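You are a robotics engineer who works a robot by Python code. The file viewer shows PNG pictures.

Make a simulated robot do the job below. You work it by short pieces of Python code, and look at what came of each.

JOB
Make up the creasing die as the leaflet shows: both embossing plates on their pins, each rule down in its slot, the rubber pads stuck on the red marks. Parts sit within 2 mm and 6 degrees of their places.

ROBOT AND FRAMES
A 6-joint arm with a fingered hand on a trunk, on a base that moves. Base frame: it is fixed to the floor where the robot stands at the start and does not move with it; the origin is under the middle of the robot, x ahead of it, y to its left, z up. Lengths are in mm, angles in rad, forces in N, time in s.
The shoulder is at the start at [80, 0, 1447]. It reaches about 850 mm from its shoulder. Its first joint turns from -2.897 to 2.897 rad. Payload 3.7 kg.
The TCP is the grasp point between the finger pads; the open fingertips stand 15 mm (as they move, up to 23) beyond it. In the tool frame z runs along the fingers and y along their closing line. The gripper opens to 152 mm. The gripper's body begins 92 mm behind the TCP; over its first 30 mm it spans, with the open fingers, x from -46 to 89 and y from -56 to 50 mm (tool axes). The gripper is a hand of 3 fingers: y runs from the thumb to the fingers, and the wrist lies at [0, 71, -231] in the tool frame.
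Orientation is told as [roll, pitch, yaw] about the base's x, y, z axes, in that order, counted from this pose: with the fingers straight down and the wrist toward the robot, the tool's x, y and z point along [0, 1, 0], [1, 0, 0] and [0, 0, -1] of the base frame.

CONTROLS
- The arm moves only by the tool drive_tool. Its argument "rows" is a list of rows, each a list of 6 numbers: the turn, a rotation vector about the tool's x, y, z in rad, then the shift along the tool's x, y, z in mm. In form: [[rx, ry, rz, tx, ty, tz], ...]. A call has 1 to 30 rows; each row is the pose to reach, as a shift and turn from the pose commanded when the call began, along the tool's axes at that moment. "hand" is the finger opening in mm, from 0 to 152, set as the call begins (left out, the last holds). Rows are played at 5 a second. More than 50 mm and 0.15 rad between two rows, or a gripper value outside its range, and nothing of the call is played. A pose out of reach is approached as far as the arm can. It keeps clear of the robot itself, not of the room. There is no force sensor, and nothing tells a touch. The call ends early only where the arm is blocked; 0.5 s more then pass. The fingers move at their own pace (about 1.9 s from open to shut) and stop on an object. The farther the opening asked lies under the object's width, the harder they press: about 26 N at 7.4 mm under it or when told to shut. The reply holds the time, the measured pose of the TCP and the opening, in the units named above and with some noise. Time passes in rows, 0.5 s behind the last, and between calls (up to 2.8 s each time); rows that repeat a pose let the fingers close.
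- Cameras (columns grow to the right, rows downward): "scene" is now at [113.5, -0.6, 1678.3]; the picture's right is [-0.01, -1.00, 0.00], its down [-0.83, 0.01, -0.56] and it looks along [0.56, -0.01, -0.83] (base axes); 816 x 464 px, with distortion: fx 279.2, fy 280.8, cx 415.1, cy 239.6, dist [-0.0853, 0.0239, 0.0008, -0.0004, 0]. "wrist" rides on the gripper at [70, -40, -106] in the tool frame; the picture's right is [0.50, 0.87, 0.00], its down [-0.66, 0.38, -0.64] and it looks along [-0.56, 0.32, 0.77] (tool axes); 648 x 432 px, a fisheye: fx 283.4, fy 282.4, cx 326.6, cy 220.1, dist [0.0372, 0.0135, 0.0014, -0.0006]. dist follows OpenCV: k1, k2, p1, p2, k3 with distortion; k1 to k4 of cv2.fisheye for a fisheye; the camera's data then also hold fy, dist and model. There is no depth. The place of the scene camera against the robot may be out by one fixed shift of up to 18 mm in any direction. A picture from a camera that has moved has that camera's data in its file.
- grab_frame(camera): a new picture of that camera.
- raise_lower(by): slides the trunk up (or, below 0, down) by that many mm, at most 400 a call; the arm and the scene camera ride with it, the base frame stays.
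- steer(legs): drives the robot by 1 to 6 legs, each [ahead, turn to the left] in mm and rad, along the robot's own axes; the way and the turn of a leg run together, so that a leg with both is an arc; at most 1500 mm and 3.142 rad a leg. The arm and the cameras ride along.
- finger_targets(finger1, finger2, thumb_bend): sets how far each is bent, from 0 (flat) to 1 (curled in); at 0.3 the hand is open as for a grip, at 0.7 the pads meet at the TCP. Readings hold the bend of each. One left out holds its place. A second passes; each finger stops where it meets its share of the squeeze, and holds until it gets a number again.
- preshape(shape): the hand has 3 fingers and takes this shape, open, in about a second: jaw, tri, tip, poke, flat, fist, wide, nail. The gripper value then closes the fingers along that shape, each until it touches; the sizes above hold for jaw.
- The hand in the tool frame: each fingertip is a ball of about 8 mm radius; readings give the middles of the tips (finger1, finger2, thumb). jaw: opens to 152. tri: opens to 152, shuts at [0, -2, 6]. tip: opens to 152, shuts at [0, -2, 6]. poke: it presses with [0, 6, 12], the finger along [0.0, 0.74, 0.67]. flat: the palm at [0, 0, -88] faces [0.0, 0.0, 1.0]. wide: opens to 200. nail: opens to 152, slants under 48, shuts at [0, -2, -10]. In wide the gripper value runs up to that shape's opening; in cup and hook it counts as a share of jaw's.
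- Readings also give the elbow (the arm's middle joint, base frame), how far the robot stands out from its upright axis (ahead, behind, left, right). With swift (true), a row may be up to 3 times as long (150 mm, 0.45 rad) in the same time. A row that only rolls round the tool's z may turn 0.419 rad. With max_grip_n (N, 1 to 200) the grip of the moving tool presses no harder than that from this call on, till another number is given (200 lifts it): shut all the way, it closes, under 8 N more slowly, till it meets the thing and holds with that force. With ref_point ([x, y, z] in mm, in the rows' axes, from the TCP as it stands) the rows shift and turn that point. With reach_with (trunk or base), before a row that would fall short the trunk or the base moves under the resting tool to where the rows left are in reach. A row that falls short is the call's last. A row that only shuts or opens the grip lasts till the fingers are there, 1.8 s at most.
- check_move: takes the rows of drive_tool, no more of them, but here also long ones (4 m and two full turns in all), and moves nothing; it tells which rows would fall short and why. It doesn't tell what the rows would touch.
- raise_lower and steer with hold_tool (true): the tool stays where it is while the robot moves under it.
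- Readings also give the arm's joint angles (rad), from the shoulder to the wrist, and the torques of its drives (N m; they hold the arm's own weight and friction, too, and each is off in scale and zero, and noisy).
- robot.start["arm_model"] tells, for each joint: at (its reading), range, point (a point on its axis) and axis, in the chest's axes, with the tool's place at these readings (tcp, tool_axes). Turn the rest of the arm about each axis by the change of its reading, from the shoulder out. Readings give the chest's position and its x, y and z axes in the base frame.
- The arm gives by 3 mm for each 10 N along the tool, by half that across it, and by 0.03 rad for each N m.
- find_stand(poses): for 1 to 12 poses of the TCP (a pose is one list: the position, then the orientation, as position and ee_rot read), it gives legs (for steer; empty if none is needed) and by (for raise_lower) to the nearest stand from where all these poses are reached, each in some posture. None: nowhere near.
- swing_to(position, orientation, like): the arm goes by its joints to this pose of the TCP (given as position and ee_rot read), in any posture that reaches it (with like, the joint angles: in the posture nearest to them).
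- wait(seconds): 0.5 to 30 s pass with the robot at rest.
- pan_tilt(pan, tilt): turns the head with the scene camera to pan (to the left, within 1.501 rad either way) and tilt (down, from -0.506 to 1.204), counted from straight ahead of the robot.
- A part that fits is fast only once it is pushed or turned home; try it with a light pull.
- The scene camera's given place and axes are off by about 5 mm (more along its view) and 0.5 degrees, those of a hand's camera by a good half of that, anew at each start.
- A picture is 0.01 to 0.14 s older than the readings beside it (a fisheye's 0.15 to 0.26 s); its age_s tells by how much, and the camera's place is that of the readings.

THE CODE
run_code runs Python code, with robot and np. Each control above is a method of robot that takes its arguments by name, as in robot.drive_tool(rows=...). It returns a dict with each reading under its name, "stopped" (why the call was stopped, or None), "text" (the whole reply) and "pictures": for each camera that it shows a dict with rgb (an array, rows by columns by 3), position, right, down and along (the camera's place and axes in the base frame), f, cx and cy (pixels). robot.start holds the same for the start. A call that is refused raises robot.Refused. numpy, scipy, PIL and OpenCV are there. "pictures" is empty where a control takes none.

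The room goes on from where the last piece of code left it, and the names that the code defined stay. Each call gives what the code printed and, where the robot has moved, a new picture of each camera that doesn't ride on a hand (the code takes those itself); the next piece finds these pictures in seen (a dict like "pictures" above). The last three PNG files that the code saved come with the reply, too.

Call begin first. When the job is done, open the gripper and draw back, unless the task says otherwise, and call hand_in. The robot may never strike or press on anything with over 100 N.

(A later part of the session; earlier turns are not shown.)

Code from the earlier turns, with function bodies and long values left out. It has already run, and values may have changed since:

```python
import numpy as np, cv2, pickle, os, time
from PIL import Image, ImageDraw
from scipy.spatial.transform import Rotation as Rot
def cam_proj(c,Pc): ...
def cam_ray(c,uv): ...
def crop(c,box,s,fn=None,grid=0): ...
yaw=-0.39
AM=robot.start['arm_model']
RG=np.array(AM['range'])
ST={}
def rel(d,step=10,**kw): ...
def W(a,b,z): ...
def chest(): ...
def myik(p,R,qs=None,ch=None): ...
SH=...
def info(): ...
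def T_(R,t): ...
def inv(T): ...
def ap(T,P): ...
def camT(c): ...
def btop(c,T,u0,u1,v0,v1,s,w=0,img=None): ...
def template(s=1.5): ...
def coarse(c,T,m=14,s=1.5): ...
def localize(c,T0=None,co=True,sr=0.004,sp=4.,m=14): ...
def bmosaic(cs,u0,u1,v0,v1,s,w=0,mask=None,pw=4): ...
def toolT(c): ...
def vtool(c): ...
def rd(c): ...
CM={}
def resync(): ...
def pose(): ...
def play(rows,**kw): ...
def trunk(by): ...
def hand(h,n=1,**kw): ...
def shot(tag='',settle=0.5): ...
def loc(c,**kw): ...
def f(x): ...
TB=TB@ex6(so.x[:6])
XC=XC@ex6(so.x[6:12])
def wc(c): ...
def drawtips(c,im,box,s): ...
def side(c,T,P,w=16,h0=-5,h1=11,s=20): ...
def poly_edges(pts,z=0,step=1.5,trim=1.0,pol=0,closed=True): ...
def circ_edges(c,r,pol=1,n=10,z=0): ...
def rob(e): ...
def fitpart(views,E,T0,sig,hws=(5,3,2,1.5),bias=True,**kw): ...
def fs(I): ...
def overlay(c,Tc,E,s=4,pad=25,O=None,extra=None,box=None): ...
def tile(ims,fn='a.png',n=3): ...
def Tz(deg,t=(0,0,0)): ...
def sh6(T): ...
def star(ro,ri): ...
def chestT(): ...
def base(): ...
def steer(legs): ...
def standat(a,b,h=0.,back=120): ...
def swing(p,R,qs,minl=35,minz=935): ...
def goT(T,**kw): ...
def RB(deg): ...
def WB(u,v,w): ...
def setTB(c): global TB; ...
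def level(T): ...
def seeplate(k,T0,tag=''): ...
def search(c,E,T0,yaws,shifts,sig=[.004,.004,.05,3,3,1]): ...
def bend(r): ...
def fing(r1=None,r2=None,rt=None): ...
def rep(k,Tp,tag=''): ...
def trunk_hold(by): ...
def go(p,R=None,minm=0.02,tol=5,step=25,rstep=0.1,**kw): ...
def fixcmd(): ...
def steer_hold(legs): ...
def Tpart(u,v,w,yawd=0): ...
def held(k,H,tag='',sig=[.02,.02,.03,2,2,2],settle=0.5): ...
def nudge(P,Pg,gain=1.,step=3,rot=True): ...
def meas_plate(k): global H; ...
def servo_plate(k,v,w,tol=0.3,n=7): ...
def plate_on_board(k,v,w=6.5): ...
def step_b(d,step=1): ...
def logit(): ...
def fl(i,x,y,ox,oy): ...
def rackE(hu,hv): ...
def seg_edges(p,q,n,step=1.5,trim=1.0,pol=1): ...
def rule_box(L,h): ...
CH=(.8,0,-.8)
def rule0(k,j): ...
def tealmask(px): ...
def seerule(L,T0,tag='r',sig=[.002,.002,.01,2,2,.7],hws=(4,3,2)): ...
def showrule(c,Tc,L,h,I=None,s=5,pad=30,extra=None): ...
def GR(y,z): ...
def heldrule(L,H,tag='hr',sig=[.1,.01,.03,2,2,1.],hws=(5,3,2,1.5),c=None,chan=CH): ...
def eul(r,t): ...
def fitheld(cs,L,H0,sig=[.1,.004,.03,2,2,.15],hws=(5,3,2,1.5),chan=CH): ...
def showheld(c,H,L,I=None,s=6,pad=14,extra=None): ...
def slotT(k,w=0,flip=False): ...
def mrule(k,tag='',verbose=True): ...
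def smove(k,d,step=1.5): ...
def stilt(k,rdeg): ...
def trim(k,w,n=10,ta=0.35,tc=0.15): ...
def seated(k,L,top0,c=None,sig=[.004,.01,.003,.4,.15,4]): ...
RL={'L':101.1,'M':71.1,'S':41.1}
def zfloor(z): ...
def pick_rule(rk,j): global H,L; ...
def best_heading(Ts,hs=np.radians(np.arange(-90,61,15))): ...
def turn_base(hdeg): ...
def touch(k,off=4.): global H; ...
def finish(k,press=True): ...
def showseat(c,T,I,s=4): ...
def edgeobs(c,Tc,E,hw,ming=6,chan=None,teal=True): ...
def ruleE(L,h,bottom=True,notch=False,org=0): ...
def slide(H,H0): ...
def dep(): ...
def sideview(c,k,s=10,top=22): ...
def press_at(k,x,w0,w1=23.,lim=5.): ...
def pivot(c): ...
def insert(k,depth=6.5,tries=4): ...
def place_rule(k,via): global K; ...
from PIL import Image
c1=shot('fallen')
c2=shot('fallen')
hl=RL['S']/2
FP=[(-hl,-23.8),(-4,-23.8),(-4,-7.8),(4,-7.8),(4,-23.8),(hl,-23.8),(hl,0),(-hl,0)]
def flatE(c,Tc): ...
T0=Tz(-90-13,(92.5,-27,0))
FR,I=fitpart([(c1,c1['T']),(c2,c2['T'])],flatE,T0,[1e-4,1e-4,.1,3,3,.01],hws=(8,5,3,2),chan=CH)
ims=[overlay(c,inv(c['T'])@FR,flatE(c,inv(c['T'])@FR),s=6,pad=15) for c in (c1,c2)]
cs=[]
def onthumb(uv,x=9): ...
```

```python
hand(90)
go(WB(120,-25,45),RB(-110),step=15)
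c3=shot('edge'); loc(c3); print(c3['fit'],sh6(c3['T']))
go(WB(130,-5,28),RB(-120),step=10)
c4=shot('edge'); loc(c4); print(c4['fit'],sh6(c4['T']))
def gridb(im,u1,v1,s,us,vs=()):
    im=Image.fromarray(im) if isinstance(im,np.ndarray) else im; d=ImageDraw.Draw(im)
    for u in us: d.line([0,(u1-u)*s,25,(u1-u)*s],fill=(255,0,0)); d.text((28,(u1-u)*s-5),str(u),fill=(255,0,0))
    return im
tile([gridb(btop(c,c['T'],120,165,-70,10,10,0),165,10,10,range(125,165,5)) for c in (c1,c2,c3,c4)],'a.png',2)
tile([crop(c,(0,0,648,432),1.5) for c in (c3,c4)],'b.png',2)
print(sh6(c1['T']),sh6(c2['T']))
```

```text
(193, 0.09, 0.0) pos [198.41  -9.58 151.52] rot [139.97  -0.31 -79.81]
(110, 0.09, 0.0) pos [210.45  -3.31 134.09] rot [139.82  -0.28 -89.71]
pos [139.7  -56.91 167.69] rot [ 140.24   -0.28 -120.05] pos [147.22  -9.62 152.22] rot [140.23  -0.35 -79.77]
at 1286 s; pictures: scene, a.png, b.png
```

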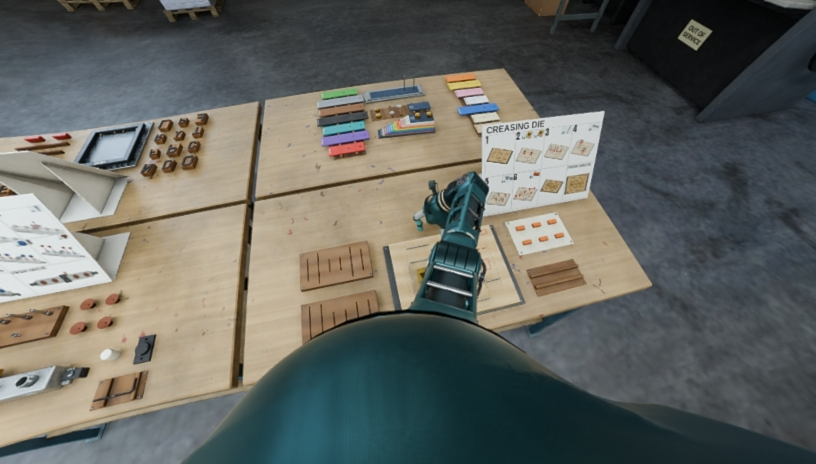

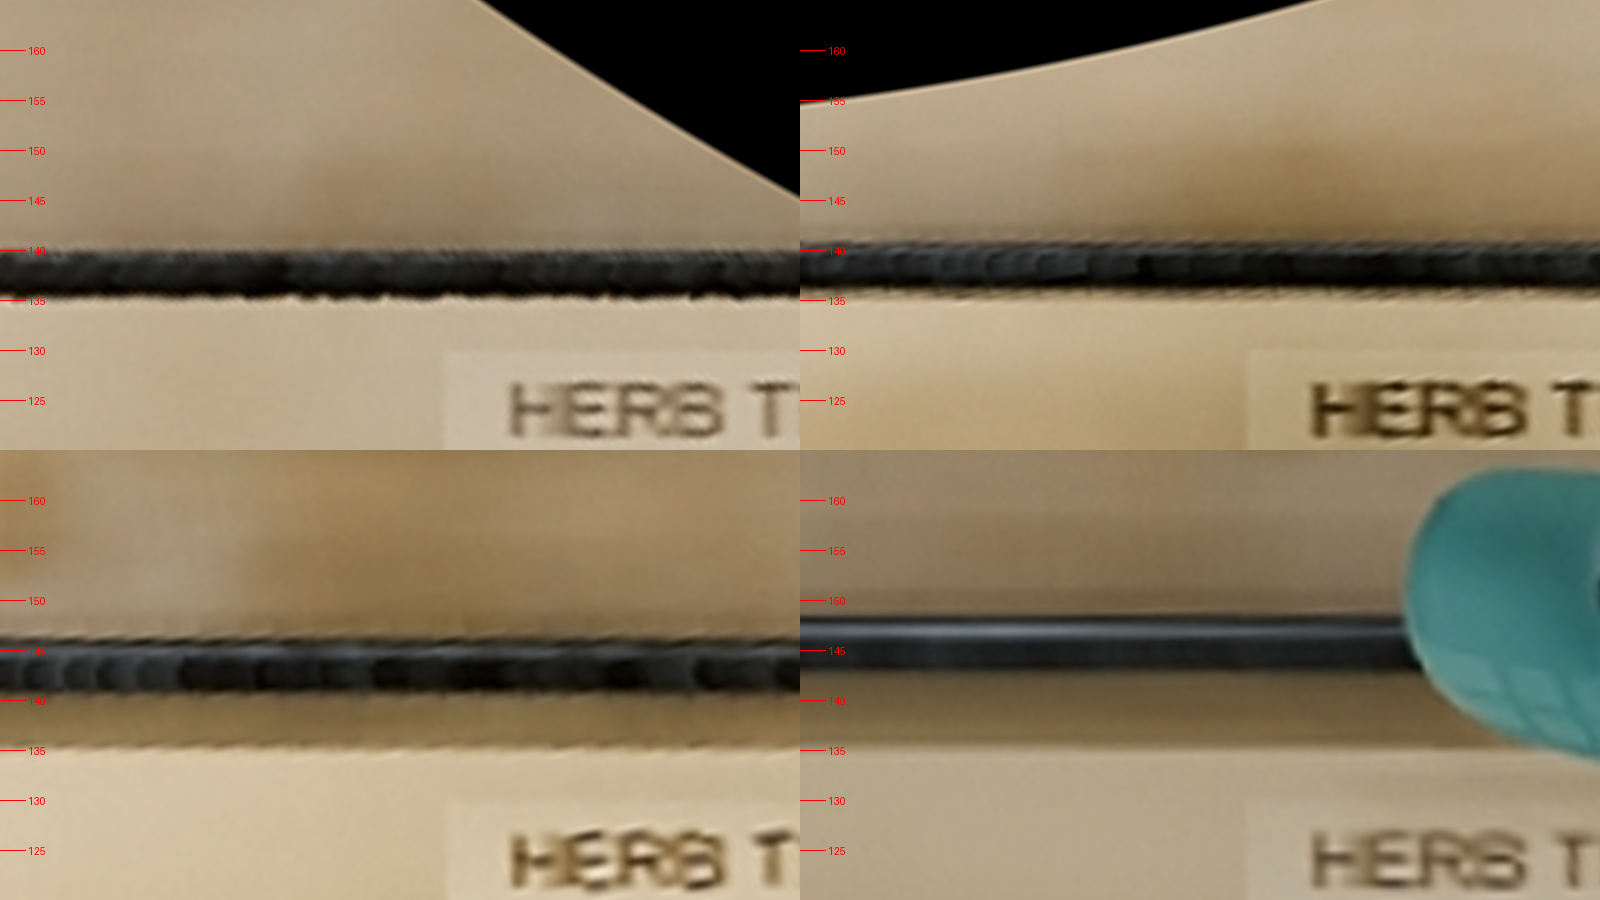

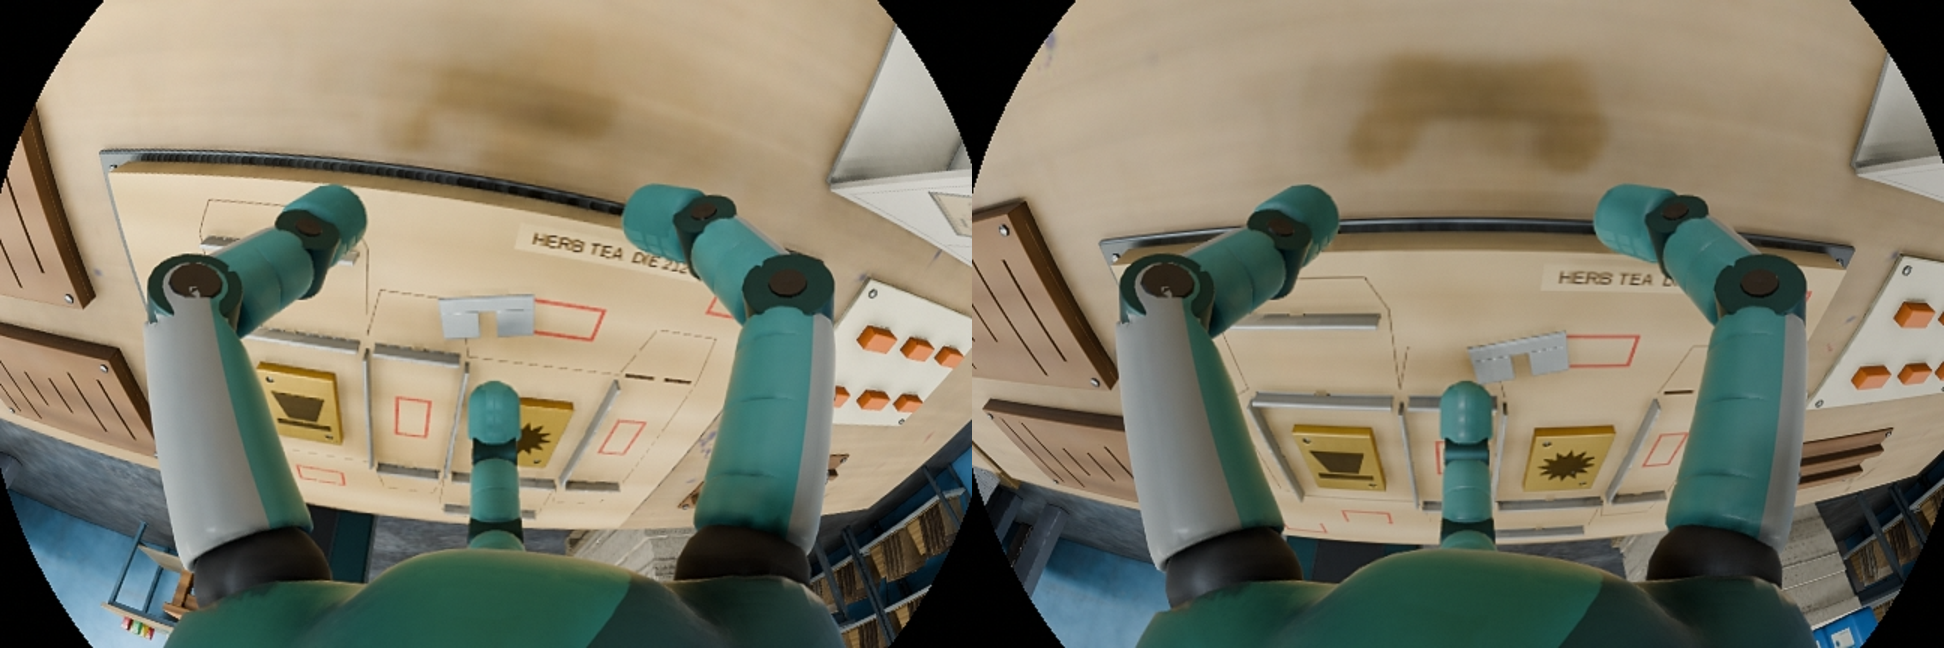

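```python
def RT(yawd,tilt):
    """tilt>0: thumb side down"""
    return RB(yawd)@Rot.from_rotvec([np.radians(tilt),0,0]).as_matrix()
print(np.round(TB[:3,:3].T@RT(180,35),2))
# reach study for the tilted pinch
def chAt(a,b,h,z): return (W(a,b,z),Rot.from_rotvec([0,0,yaw+np.radians(h)]).as_matrix())
for tl in (30,35,40,45):
  for (a,b,h,z) in [(179,444,0,1250),(183,370,0,1300),(183,370,-15,1250),(183,370,-15,1180),(183,330,-10,1250)]:
    R=RT(180,tl); p=WB(146,-35,-9)-R@np.array([0,-26,6])
    q,e,m=myik(p,R,[0.3,1.0,0,0.6,0,-1.2,2.7],chAt(a,b,h,z))
    print(tl,(a,b,h,z),np.round(q,2),round(e,1),round(m,2))
```

```text
[[-0.   -0.82  0.57]
 [-1.    0.   -0.  ]
 [-0.   -0.57 -0.82]]
30 (179, 444, 0, 1250) [ 0.65  0.25  0.    1.92  0.68 -1.13  2.55] 0.0 0.45
30 (183, 370, 0, 1300) [ 0.47  0.08  0.    1.95  0.56 -0.93  2.61] 0.0 0.39
30 (183, 370, -15, 1250) [ 0.14  0.12  0.    2.1   0.44 -1.07  2.78] 0.0 0.23
30 (183, 370, -15, 1180) [ 0.14  0.25  0.    2.24  0.39 -1.32  2.89] 0.0 0.11
30 (183, 330, -10, 1250) [ 0.13  0.08  0.    2.15  0.33 -1.05  2.87] 0.0 0.13
35 (179, 444, 0, 1250) [ 0.67  0.2   0.    1.92  0.78 -1.03  2.47] 0.0 0.53
35 (183, 370, 0, 1300) [ 0.49  0.03  0.    1.94  0.68 -0.81  2.5 ] 0.0 0.5
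35 (183, 370, -15, 1250) [ 0.16  0.06  0.    2.1   0.51 -0.94  2.71] 0.0 0.3
35 (183, 370, -15, 1180) [ 0.16  0.18  0.    2.26  0.44 -1.19  2.85] 0.0 0.15
35 (183, 330, -10, 1250) [ 0.14  0.02  0.    2.14  0.39 -0.91  2.81] 0.0 0.19
40 (179, 444, 0, 1250) [ 0.69  0.15  0.    1.9   0.9  -0.94  2.36] 0.0 0.64
40 (183, 370, 0, 1300) [ 0.51 -0.01  0.    1.91  0.83 -0.71  2.35] 0.0 0.65
40 (183, 370, -15, 1250) [ 0.18  0.01  0.    2.08  0.61 -0.81  2.61] 0.0 0.39
40 (183, 370, -15, 1180) [ 0.17  0.12  0.    2.25  0.5  -1.05  2.79] 0.0 0.21
40 (183, 330, -10, 1250) [ 0.15 -0.03  0.    2.13  0.48 -0.77  2.73] 0.0 0.28
45 (179, 444, 0, 1250) [ 0.71  0.12  0.    1.87  1.04 -0.86  2.23] 0.0 0.69
45 (183, 370, 0, 1300) [ 0.52 -0.05  0.    1.87  1.03 -0.62  2.15] 0.0 0.7
45 (183, 370, -15, 1250) [ 0.19 -0.04  0.    2.05  0.76 -0.69  2.47] 0.0 0.51
45 (183, 370, -15, 1180) [ 0.19  0.06  0.    2.24  0.59 -0.91  2.71] 0.0 0.29
45 (183, 330, -10, 1250) [ 0.16 -0.08  0.    2.1   0.6  -0.63  2.6 ] 0.0 0.4
at 1286 s; pictures: none, as the robot has not moved
```

```python
def RT(yawd,tilt):
    """tilt>0: thumb side down"""
    return RB(yawd)@Rot.from_rotvec([np.radians(-tilt),0,0]).as_matrix()
print(np.round(TB[:3,:3].T@RT(180,35),2))
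for tl in (25,30,35,40,45):
  for (a,b,h,z) in [(179,444,0,1250),(183,370,0,1300),(183,370,-15,1250),(183,370,-15,1180),(183,320,-10,1250),(183,320,-10,1180)]:
    R=RT(180,tl); p=WB(146,-35,-9)-R@np.array([0,-26,6])
    q,e,m=myik(p,R,[0.3,1.0,0,0.6,0,-1.2,2.7],chAt(a,b,h,z))
    print(tl,(a,b,h,z),np.round(q,2),round(e,1),round(m,2))
```

```text
[[-0.   -0.82 -0.57]
 [-1.    0.    0.  ]
 [-0.    0.57 -0.82]]
25 (179, 444, 0, 1250) [ 0.41  0.9   0.    1.12  0.11 -1.77  2.77] 0.0 0.23
25 (183, 370, 0, 1300) [ 0.28  0.75  0.    1.24  0.07 -1.73  2.88] 0.0 0.12
25 (183, 370, -15, 1250) [-0.03  0.8   0.    1.34  0.06 -1.87  2.93] 0.0 0.07
25 (183, 370, -15, 1180) [-0.03  0.92  0.    1.35  0.07 -2.01  2.94] 8.9 0.0
25 (183, 320, -10, 1250) [-0.02  0.77  0.    1.4   0.04 -1.9   3.  ] 1.1 0.0
25 (183, 320, -10, 1180) [-0.02  0.9   0.    1.37  0.04 -2.01  3.  ] 16.7 0.0
30 (179, 444, 0, 1250) [ 0.39  0.97  0.    0.94  0.07 -1.75  2.77] 0.0 0.24
30 (183, 370, 0, 1300) [ 0.27  0.82  0.    1.08  0.05 -1.73  2.89] 0.0 0.12
30 (183, 370, -15, 1250) [-0.04  0.86  0.    1.19  0.04 -1.88  2.93] 0.0 0.07
30 (183, 370, -15, 1180) [-0.04  0.98  0.    1.2   0.04 -2.01  2.94] 8.5 0.0
30 (183, 320, -10, 1250) [-0.03  0.83  0.    1.25  0.03 -1.91  3.  ] 0.8 0.0
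30 (183, 320, -10, 1180) [-0.03  0.97  0.    1.21  0.03 -2.01  3.  ] 16.5 0.0
35 (179, 444, 0, 1250) [ 0.38  1.08  0.    0.7   0.03 -1.7   2.77] 0.0 0.23
35 (183, 370, 0, 1300) [ 0.25  0.91  0.    0.88  0.02 -1.7   2.89] 0.0 0.11
35 (183, 370, -15, 1250) [-0.04  0.93  0.    1.01  0.02 -1.86  2.93] 0.0 0.07
35 (183, 370, -15, 1180) [-0.04  1.04  0.    1.05  0.02 -2.01  2.93] 5.1 0.0
35 (183, 320, -10, 1250) [-0.03  0.9   0.    1.09  0.01 -1.9   3.  ] 0.6 0.0
35 (183, 320, -10, 1180) [-0.03  1.03  0.    1.06  0.01 -2.01  3.  ] 13.2 0.0
40 (179, 444, 0, 1250) [ 0.36  1.28  0.    0.24  0.   -1.5   2.78] 3.6 0.2
40 (183, 370, 0, 1300) [ 0.25  1.04  0.    0.58 -0.   -1.62  2.89] 0.0 0.11
40 (183, 370, -15, 1250) [-0.05  1.03  0.    0.79 -0.   -1.82  2.93] 0.0 0.07
40 (183, 370, -15, 1180) [-0.05  1.1   0.    0.9  -0.   -2.    2.93] 0.0 0.01
40 (183, 320, -10, 1250) [-0.04  0.98  0.    0.89 -0.   -1.87  3.  ] 0.8 0.0
40 (183, 320, -10, 1180) [-0.04  1.09  0.    0.91 -0.   -2.01  3.  ] 6.9 0.0
45 (179, 444, 0, 1250) [ 0.35  1.27  0.    0.24 -0.03 -1.55  2.78] 19.9 0.2
45 (183, 370, 0, 1300) [ 0.24  1.19  0.    0.24 -0.02 -1.48  2.9 ] 9.9 0.1
45 (183, 370, -15, 1250) [-0.06  1.21  0.    0.37 -0.02 -1.66  2.94] 0.0 0.06
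45 (183, 370, -15, 1180) [-0.06  1.21  0.    0.63 -0.02 -1.92  2.93] 0.0 0.07
45 (183, 320, -10, 1250) [-0.04  1.1   0.    0.6  -0.01 -1.79  3.  ] 1.7 0.0
45 (183, 320, -10, 1180) [-0.04  1.15  0.    0.76 -0.01 -1.99  3.  ] 0.9 0.0
at 1286 s; pictures: none, as the robot has not moved
```

```python
FR[:3,3]+=FR[:3,:3]@np.array([0,0,0.])
def slidepose(F,w,d=16.5,tilt=-10):
    """F: flat rule in the board; pair tips over its legs, tip centres at height w"""
    ya=np.degrees(np.arctan2(-F[1,1],-F[0,1])); R=RT(ya,tilt); g=ap(F,[0,-d,0])[0]
    return T_(R,WB(g[0],g[1],w)-R@np.array([0,7,6]))
FG=Tz(-90,(143.5,-35,0))
ch=chest(); ch2=(ch[0]+[0,0,-200],ch[1])
for F in (FR,FG):
    T=slidepose(F,10); print(np.round(myik(T[:3,3],T[:3,:3],None,ch2)[0],2))
go(WB(90,-25,70),RB(-140),step=15); hand(12)
trunk_hold(-200); info(); print(np.round(np.array(ST['position'])-CM['T'][:3,3],1), chest()[0])
fixcmd()
goT(slidepose(FR,32),step=10); c=shot('slide'); loc(c); setTB(c); print(c['fit'])
goT(slidepose(FR,16),step=5); c=shot('slide'); loc(c); setTB(c); print(c['fit'],ST['fingertips'])
def tipsB(c): return np.round(ap(vtool(c),np.array(c['st']['fingertips'])),1)
print(tipsB(c)); print(ap(inv(FR),tipsB(c)).round(1))
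crop(c,(200,100,460,300),5,'a.png')
info()
```

```text
[ 0.6   0.43  0.    1.9   0.63 -1.65  2.55]
[ 0.5   0.5   0.    1.77  0.4  -1.48  2.74]
after trunk [ 1.1 -0.8  1.2] 1299.4 [ 0.56  0.64  0.    1.69  0.74 -1.97  2.28]
tcp [686.5 240.  969.1] rp [0.001 0.001] yawT -139.9 q [ 0.56  0.64  0.    1.69  0.74 -1.97  2.28] grip 11.2 t 1293.5
[ 1.1 -0.8  1.2] [ 334.7  342.  1299.4]
(226, 0.07, 0.0)
(214, 0.08, 0.0) [[12.1, 6.3, 5.6], [-11.7, 6.9, 5.5], [0.2, -14.2, 6.8]]
[[ 81.  -42.6  16.4]
 [ 74.9 -19.6  16.5]
 [ 98.1 -26.3  18.9]]
[[ 12.1 -15.2  16.4]
 [-11.6 -15.8  16.5]
 [  0.2   5.2  18.9]]
tcp [678.2 234.5 921.8] rp [0.001 0.176] yawT -166.8 q [ 0.61  0.4   0.    1.86  0.63 -1.6   2.51] grip 11.2 t 1297.4
at 1297 s; pictures: scene, a.png
```

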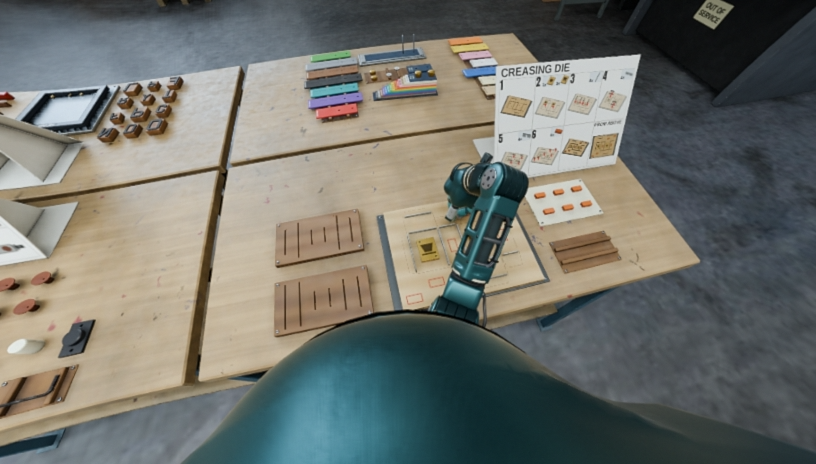

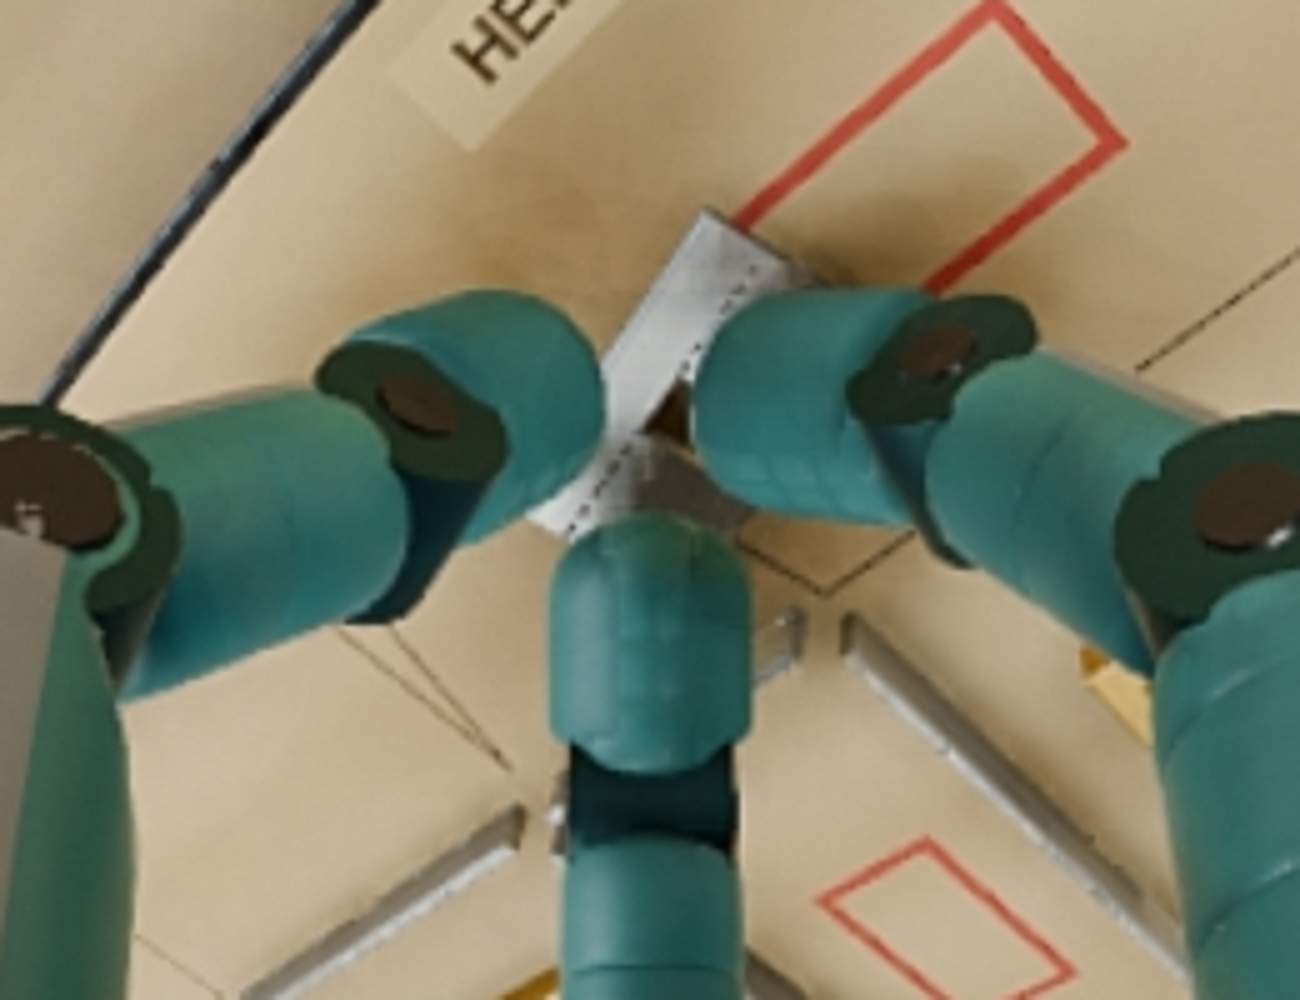

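```python
def gw(c): return ap(vtool(c),[0,7,6])[0]
d0=[]
for w in (13.5,12.5,11.5,10.5,9.5,8.5):
    goT(slidepose(FR,w),step=2); c=shot('slide'); loc(c); g=gw(c); d=g[2]-w
    print(w,g.round(2),round(d,2),np.array(c['st']['joint torques'])[[1,3]],c['st']['fingertips'])
    if len(d0)>=2 and d-np.mean(d0[:2])>1.0: break
    d0.append(d)
WS=w
def seeflat(c,F,hws=(4,3,2),sig=[1e-4,1e-4,.05,2,2,.01]):
    T,I=fitpart([(c,c['T'])],flatE,F,sig,hws=hws,chan=CH,bias=False); return T,I
F1=Tz(0,(10,-1,0))@FR
goT(slidepose(F1,WS),step=1.5); c=shot('slide'); loc(c); print(gw(c).round(2))
T,I=seeflat(c,F1); print(sh6(T),fs(I))
overlay(c,inv(c['T'])@F1,flatE(c,inv(c['T'])@F1),s=8,pad=25).save('a.png')
```

```text
13.5 [ 76.98 -31.32  13.54] 0.04 [11.98  4.87] [[12.1, 6.3, 5.6], [-11.7, 6.9, 5.5], [0.2, -14.2, 6.8]]
12.5 [ 76.95 -31.39  12.51] 0.01 [11.7  4.9] [[12.1, 6.3, 5.6], [-11.7, 6.9, 5.5], [0.2, -14.2, 6.8]]
11.5 [ 76.83 -31.26  12.06] 0.56 [10.73  4.1 ] [[12.1, 6.3, 5.6], [-11.7, 6.9, 5.5], [0.2, -14.2, 6.8]]
10.5 [ 76.58 -30.97  11.71] 1.21 [10.17  3.65] [[12.1, 6.3, 5.6], [-11.7, 6.9, 5.5], [-0.3, -15.8, 6.9]]
[ 85.88 -31.98  12.09]
Traceback (most recent call last):
  File "code113", line 13, in <module>
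    T,I=seeflat(c,F1); print(sh6(T),fs(I))
        ~~~~~~~^^^^^^
  File "code113", line 10, in seeflat
    T,I=fitpart([(c,c['T'])],flatE,F,sig,hws=hws,chan=CH,bias=False); return T,I
        ~~~~~~~^^^^^^^^^^^^^^^^^^^^^^^^^^^^^^^^^^^^^^^^^^^^^^^^^^^^^
ValueError: need at least one array to concatenate
at 1304 s; pictures: scene
```

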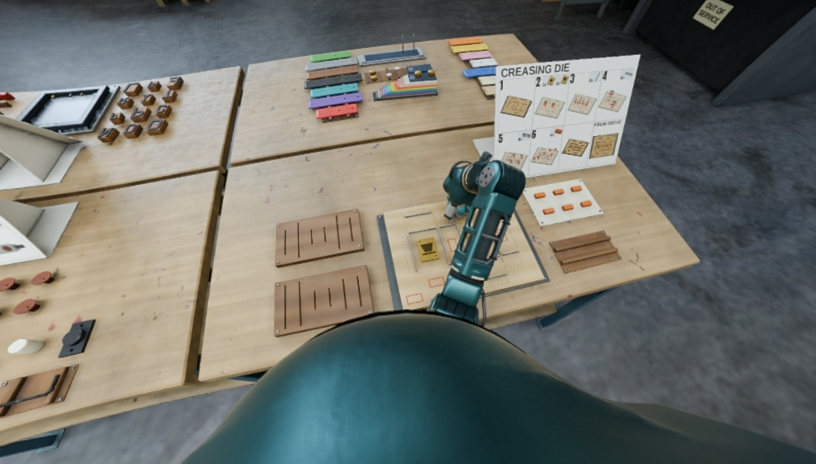

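```python
ims=[]
for cc in (SH[-2],SH[-1]):
    ims.append(overlay(cc,inv(cc['T'])@FR,flatE(cc,inv(cc['T'])@FR),s=8,box=(280,120,390,240),extra=cam_proj(cc,ap(inv(cc['T'])@F1,flatE(cc,inv(cc['T'])@F1)[:,:3]))))
tile(ims,'a.png',2); print(SH[-1]['st']['fingertips'],SH[-1]['st']['joint torques'])
```

```text
[[12.1, 6.3, 5.6], [-11.7, 6.9, 5.5], [-0.3, -15.8, 6.9]] [-0.75, 10.49, 0.61, 3.87, 0.23, 0.3, -0.13]
at 1304 s; pictures: a.png
```

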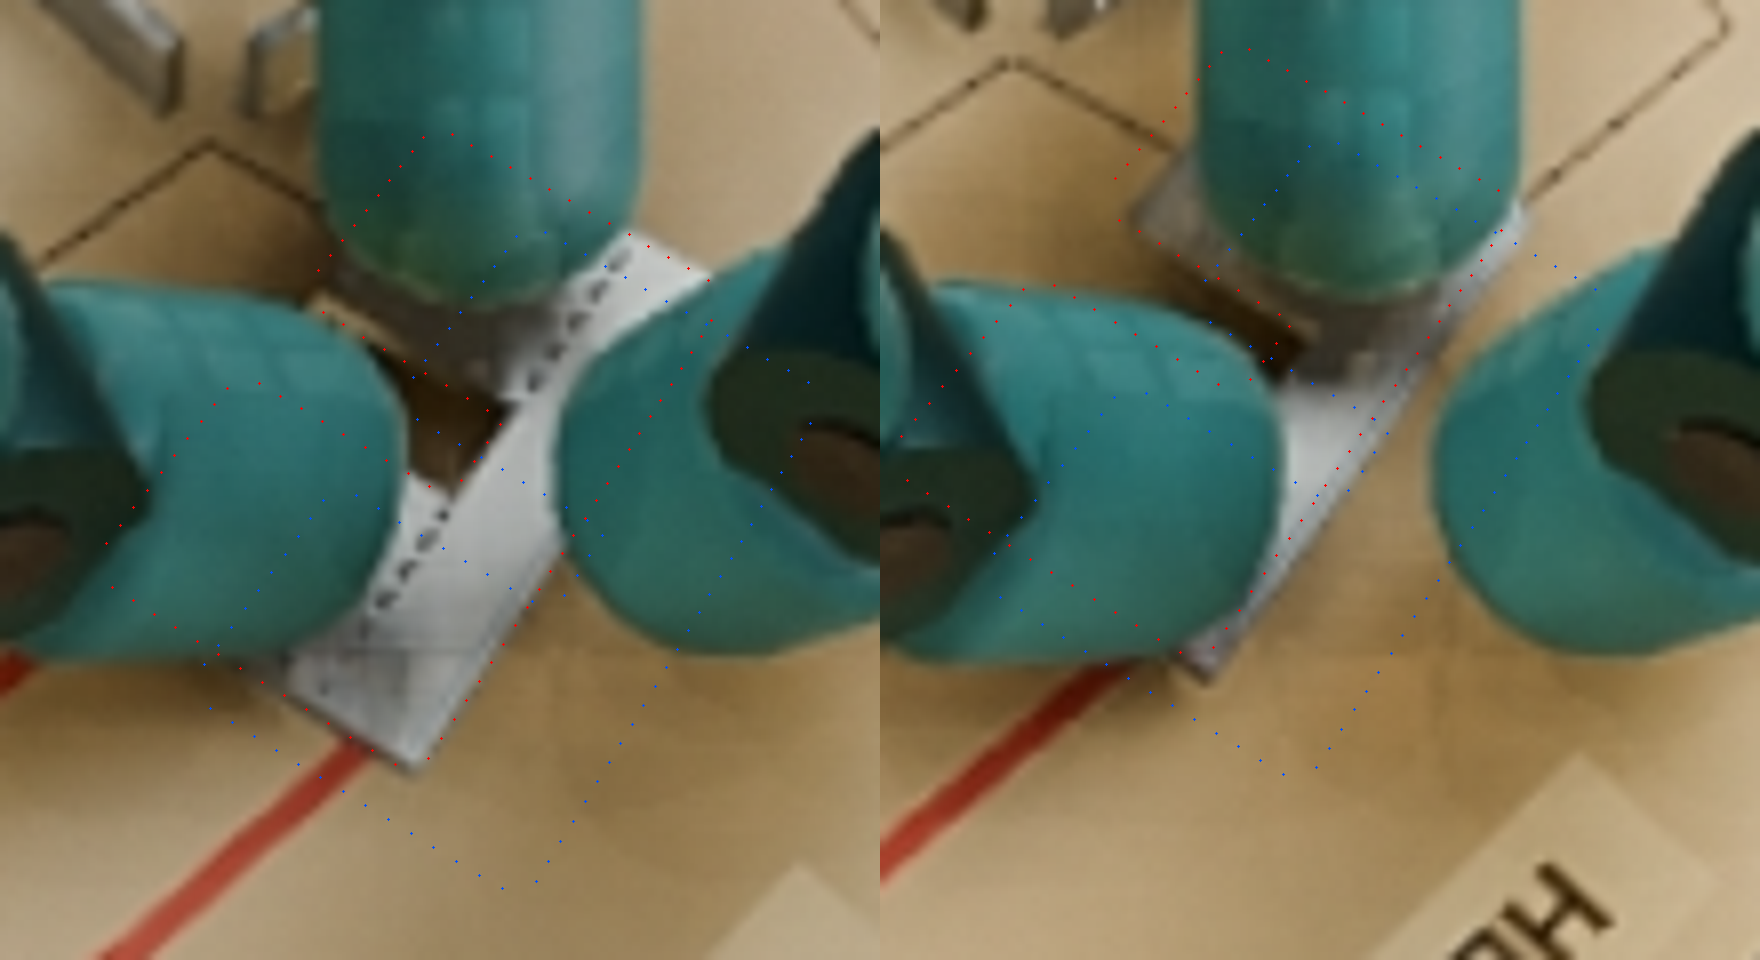

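```python
def pushpose(F,w,d,x=0,r=10,tilt=-10):
    ya=np.degrees(np.arctan2(-F[1,1],-F[0,1])); R=RT(ya,tilt); g=ap(F,[x,-d,0])[0]
    return T_(R,WB(g[0],g[1],w)-R@np.array([0,r/2,6]))
rel([0,0,10],step=3); hand(4)
goT(pushpose(FR,22,30,3),step=5); c=shot('push'); loc(c); setTB(c); print(tipsB(c))
goT(pushpose(FR,15,30,3),step=2); c=shot('push'); loc(c); setTB(c); print(tipsB(c))
for w in (12.5,11,10,9.2):
    goT(pushpose(FR,w,30,3),step=1.5); c=shot('push'); loc(c); g=ap(vtool(c),[0,5,6])[0]
    print(w,g.round(2),round(g[2]-w,2),np.array(c['st']['joint torques'])[[1,3]])
ims=[overlay(c,inv(c['T'])@FR,flatE(c,inv(c['T'])@FR),s=7,box=(270,110,400,240))]
for d in (26,22,18):
    goT(pushpose(FR,9.2,d,3),step=1.5); c=shot('push'); loc(c); g=ap(vtool(c),[0,5,6])[0]
    print(d,ap(inv(FR),g).round(2),np.array(c['st']['joint torques'])[[1,3]])
    ims.append(overlay(c,inv(c['T'])@FR,flatE(c,inv(c['T'])@FR),s=7,box=(270,110,400,240)))
tile(ims,'a.png',2)
```

```text
[[ 65.9 -46.6  21.2]
 [ 62.2 -30.6  21.4]
 [ 78.9 -34.9  24. ]]
[[ 66.4 -45.5  14.7]
 [ 62.7 -29.5  14.8]
 [ 79.3 -33.8  17.5]]
12.5 [ 64.22 -37.41  12.56] 0.06 [11.35  4.91]
11 [ 65.09 -37.65  10.26] -0.74 [11.59  4.85]
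10 [ 65.11 -37.66  10.28] 0.28 [11.49  4.79]
9.2 [ 65.13 -37.91   9.82] 0.62 [10.68  4.32]
26 [[  3.59 -26.48   9.95]] [10.74  3.99]
22 [[  3.59 -22.36  10.41]] [10.51  4.01]
18 [[  3.8  -18.7    9.73]] [10.15  3.68]
at 1318 s; pictures: scene, a.png
```

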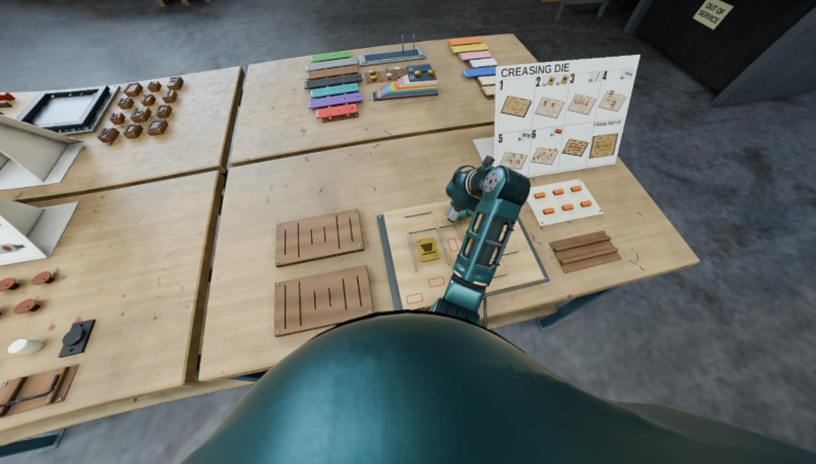

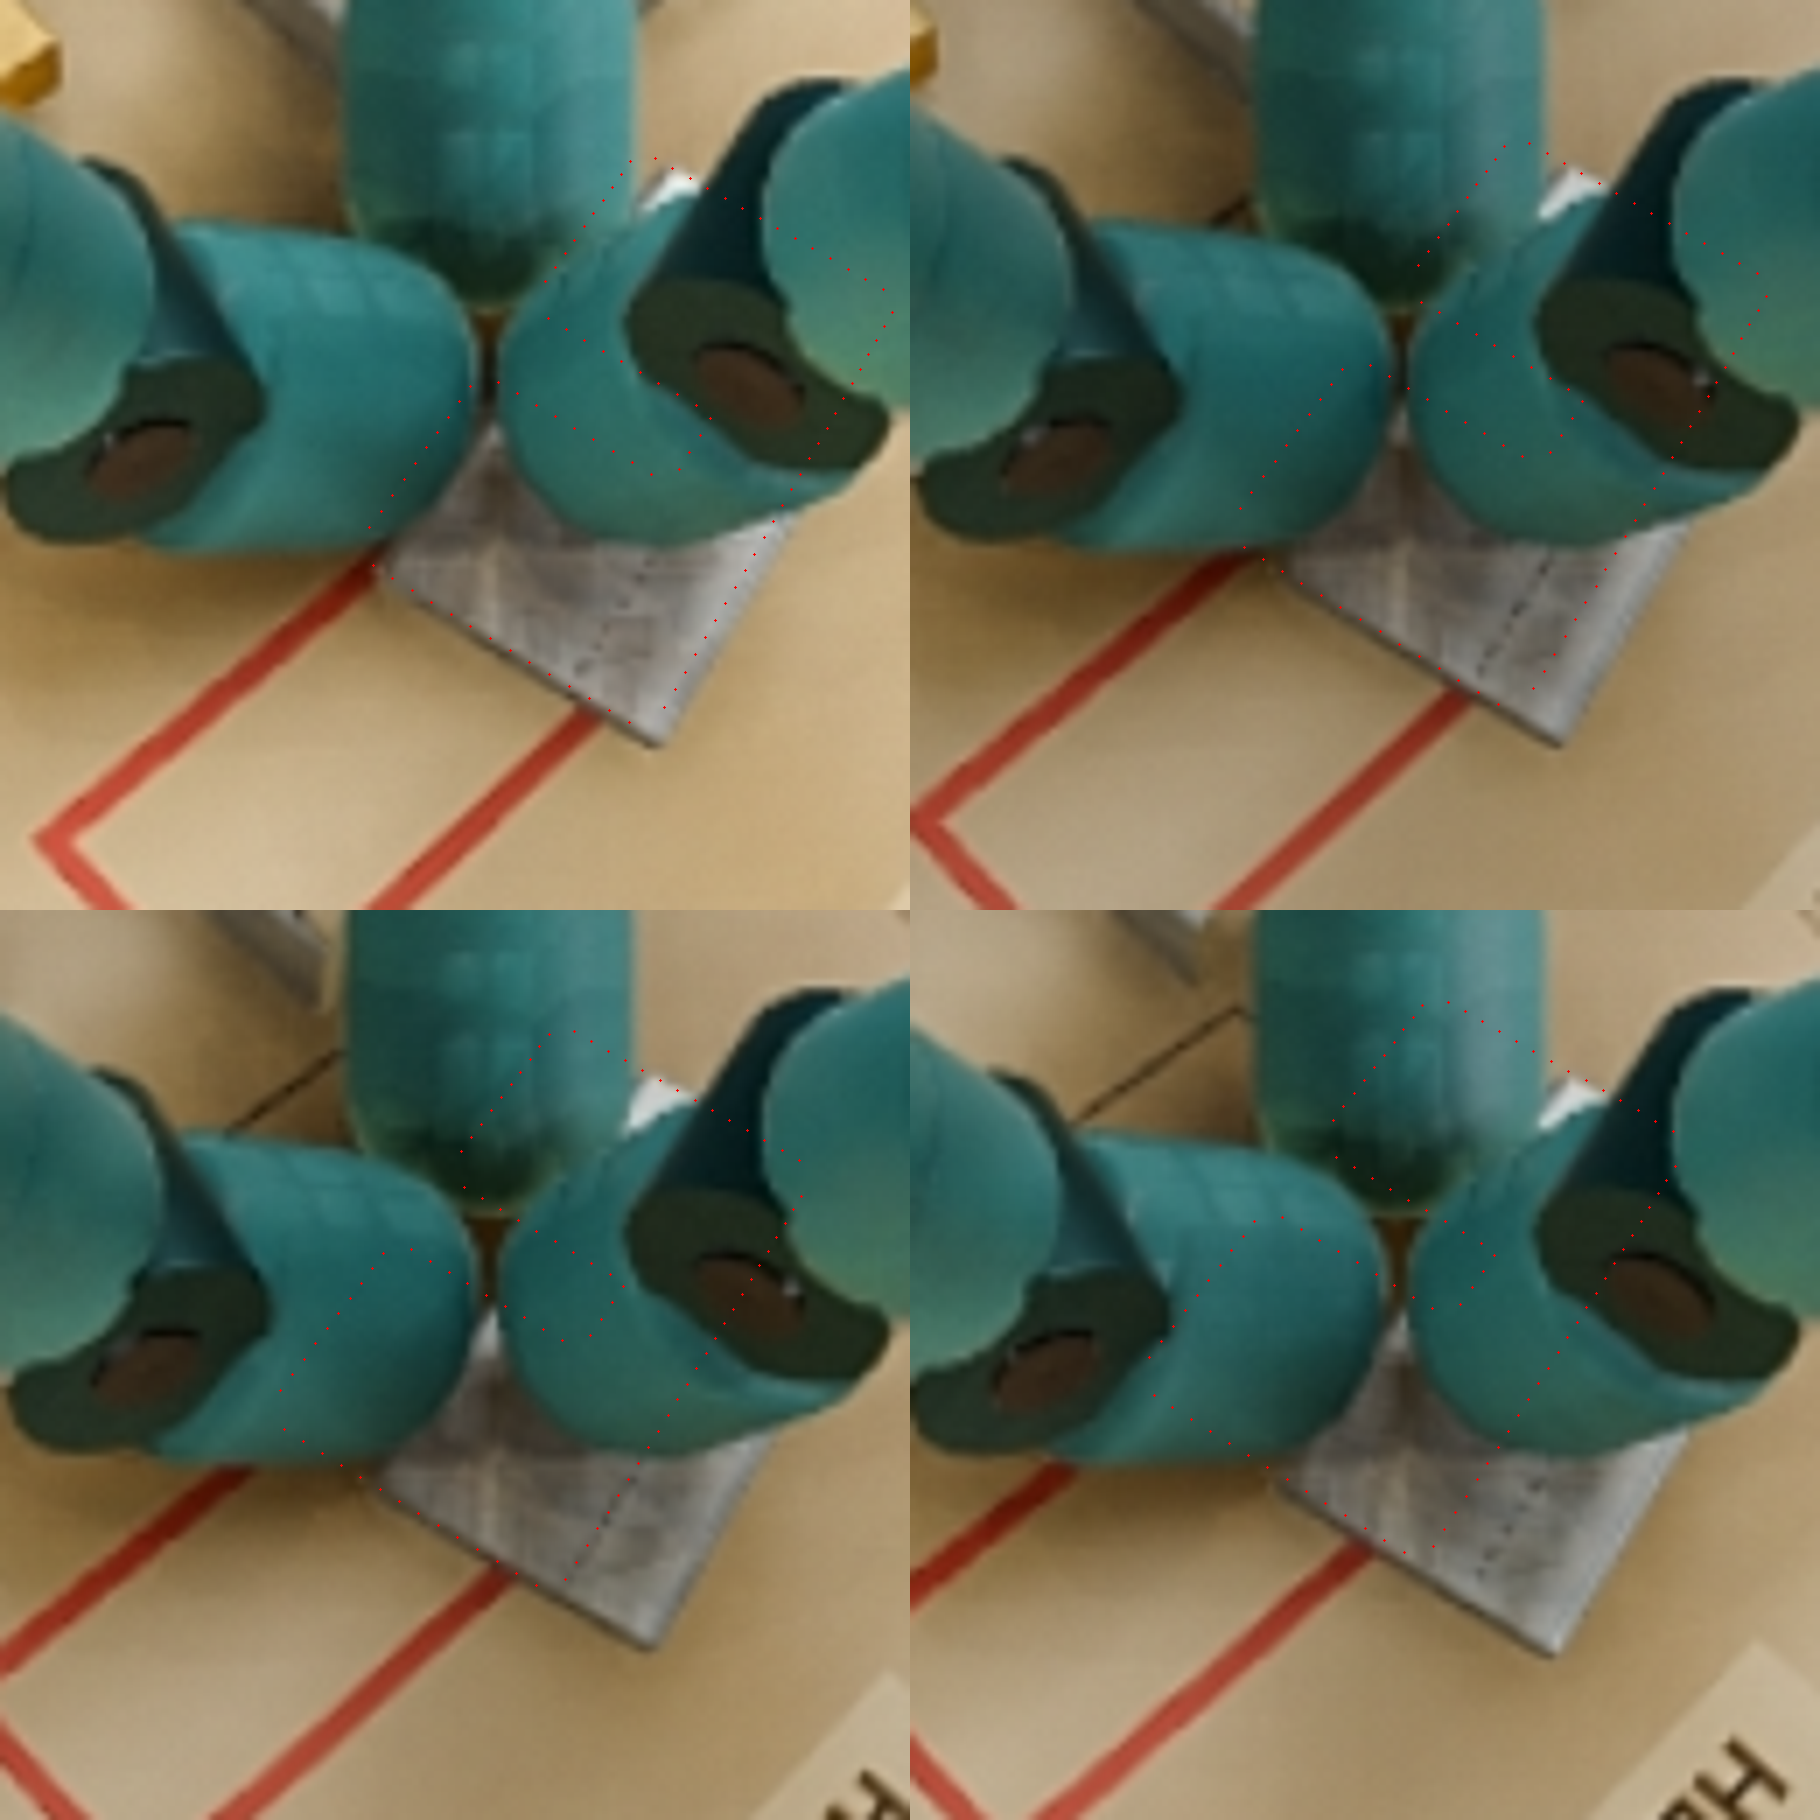

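```python
F0=FR@Tz(0,(0,12.3,0)); T,I=seeflat(c,F0); print(sh6(T),fs(I)); print('tips in rule',ap(inv(T),tipsB(c)).round(1))
F0=T
hand(14); goT(pushpose(F0,9.3,32,0,r=15),step=1.5)
a0=np.degrees(np.arctan2(F0[1,0],F0[0,0]))+90   # heading of the rule's y
cen=ap(F0,[0,-20,0])[0]; n=7; Ltot=(139-20)-cen[0]
for i in range(n):
    a=a0*(1-(i+1)/n); am=np.radians(a0*(1-(i+.5)/n)); cen=cen+Ltot/n*np.array([1,np.tan(am),0])
    F=Tz(a-90,cen)@Tz(0,(0,20,0)); goT(pushpose(F,9.3,30.6,0,r=15),step=1.5)
    if i in(3,6):
        c=shot('push'); loc(c); T,I=seeflat(c,F); print(sh6(F),'|',sh6(T),I['n'],I['rms'],ap(inv(T),tipsB(c))[:2].round(1).tolist())
overlay(c,inv(c['T'])@T,flatE(c,inv(c['T'])@T),s=7,box=(260,100,400,240)).save('a.png')
Image.fromarray(btop(c,c['T'],100,160,-60,20,10,0)).save('b.png')
```

```text
pos [104.33 -25.89   0.  ] rot [  0.   0. -77.] {'n': 28, 'rms': 0.11, 'out': 0.04, 'b': 0.0, 'sd': array([0.01, 0.01, 0.41, 0.1 , 0.1 , 0.01])}
tips in rule [[ 11.9 -30.4   9.5]
 [ -6.5 -30.4   9.5]
 [  3.4 -14.9  11.9]]
pos [124.27 -25.25   0.  ] rot [  0.     0.   -84.43] | pos [123.77 -25.43   0.  ] rot [ -0.     0.   -85.53] 42 0.35 [[13.1, -30.5, 9.6], [-12.3, -30.6, 10.2]]
pos [139.   -26.48   0.  ] rot [  0.   0. -90.] | pos [139.3  -25.39   0.  ] rot [ -0.     0.   -88.63] 41 0.54 [[12.5, -31.8, 9.4], [-13.4, -31.9, 9.4]]
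at 1330 s; pictures: scene, a.png, b.png
```

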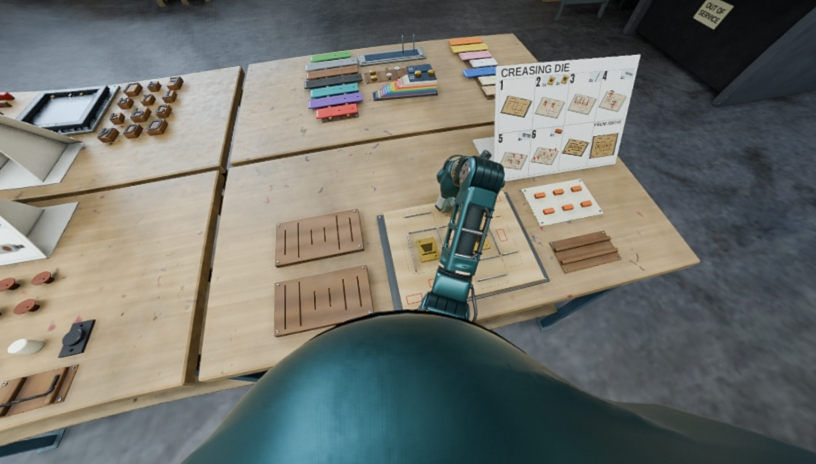

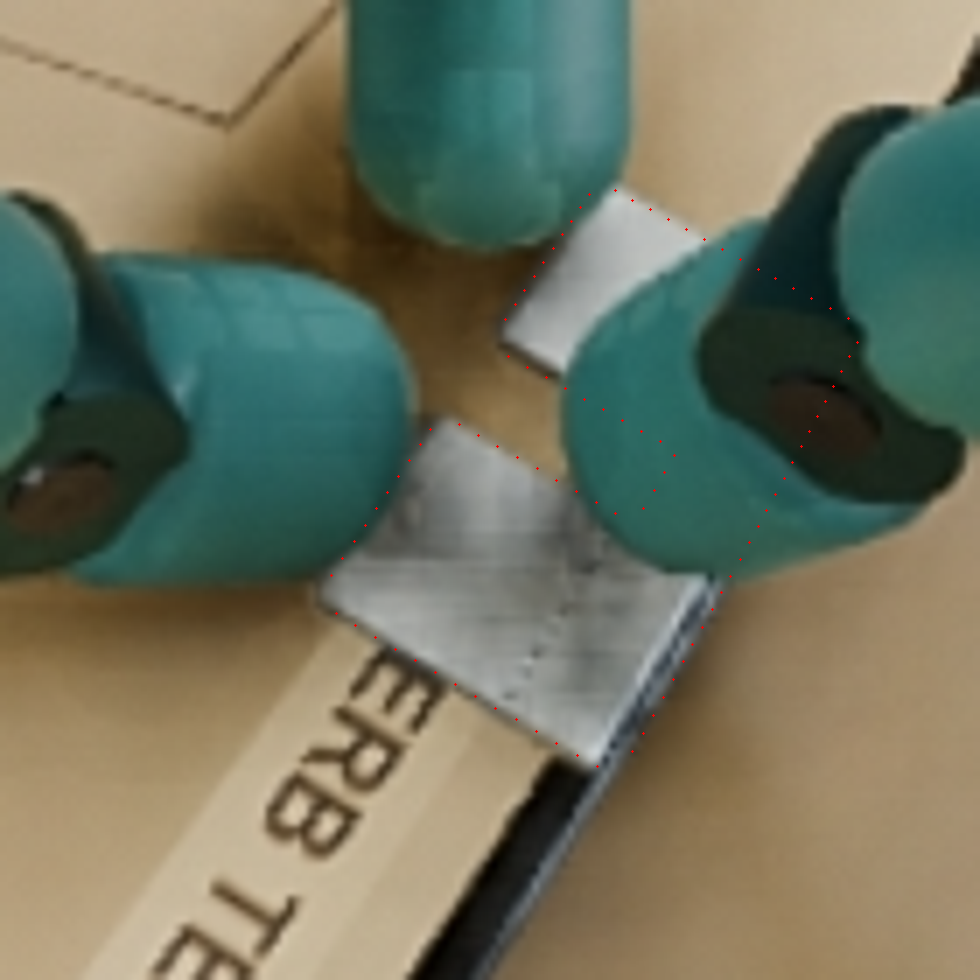

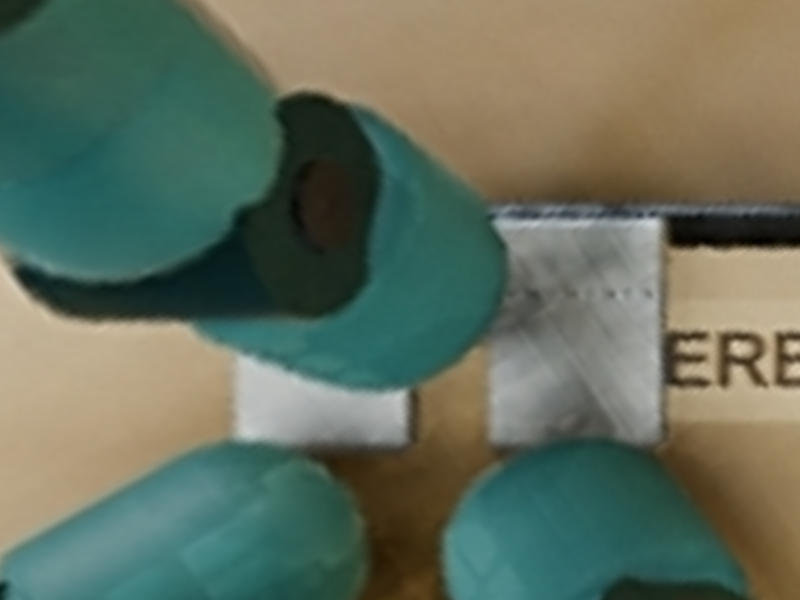

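```python
FP=[(-hl,-23.1),(-4,-23.1),(-4,-7.7),(4,-7.7),(4,-23.1),(hl,-23.1),(hl,0),(-hl,0)]
def legsE(c,Tc): E=flatE(c,Tc); return E[E[:,1]<-9]
def seelegs(c,F): return fitpart([(c,c['T'])],legsE,F,[1e-4,1e-4,.03,2,2,.01],hws=(4,3,2),chan=CH,bias=False)
F,I=seelegs(c,Tz(-90,(138.3,-26,0))); print(sh6(F),I['n'],I['rms'])
for i in range(4):
    du=143.4-F[0,3]
    if du<0.5: break
    du=min(du,3); rel(TB[:3,:3]@np.array([du,0,0]),step=1); c=shot('push'); loc(c); F,I=seelegs(c,Tz(0,(du,0,0))@F); print(sh6(F),I['n'],I['rms'])
rel(TB[:3,:3]@np.array([-3,0,0.5]),step=1.5); rel([0,0,25],step=5); hand(40)
c=shot('push'); loc(c); setTB(c); F,I=seelegs(c,F); print(sh6(F),I['n'],I['rms'])
Image.fromarray(btop(c,c['T'],100,160,-60,20,10,0)).save('b.png'); info()
```

```text
pos [138.12 -25.9    0.  ] rot [ -0.     0.   -90.36] 28 0.39
pos [141.39 -26.41   0.  ] rot [ -0.     0.   -90.56] 28 0.47
pos [142.59 -26.23   0.  ] rot [ -0.    0.  -90.5] 29 0.36
pos [143.21 -26.37   0.  ] rot [ -0.     0.   -90.44] 30 0.34
pos [143.09 -26.06   0.  ] rot [ -0.     0.   -89.74] 56 0.38
tcp [713.  237.6 940.7] rp [0.    0.176] yawT -179.8 q [ 0.5   0.45  0.    1.85  0.41 -1.51  2.75] grip 40.0 t 1337.5
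at 1338 s; pictures: scene, b.png
```

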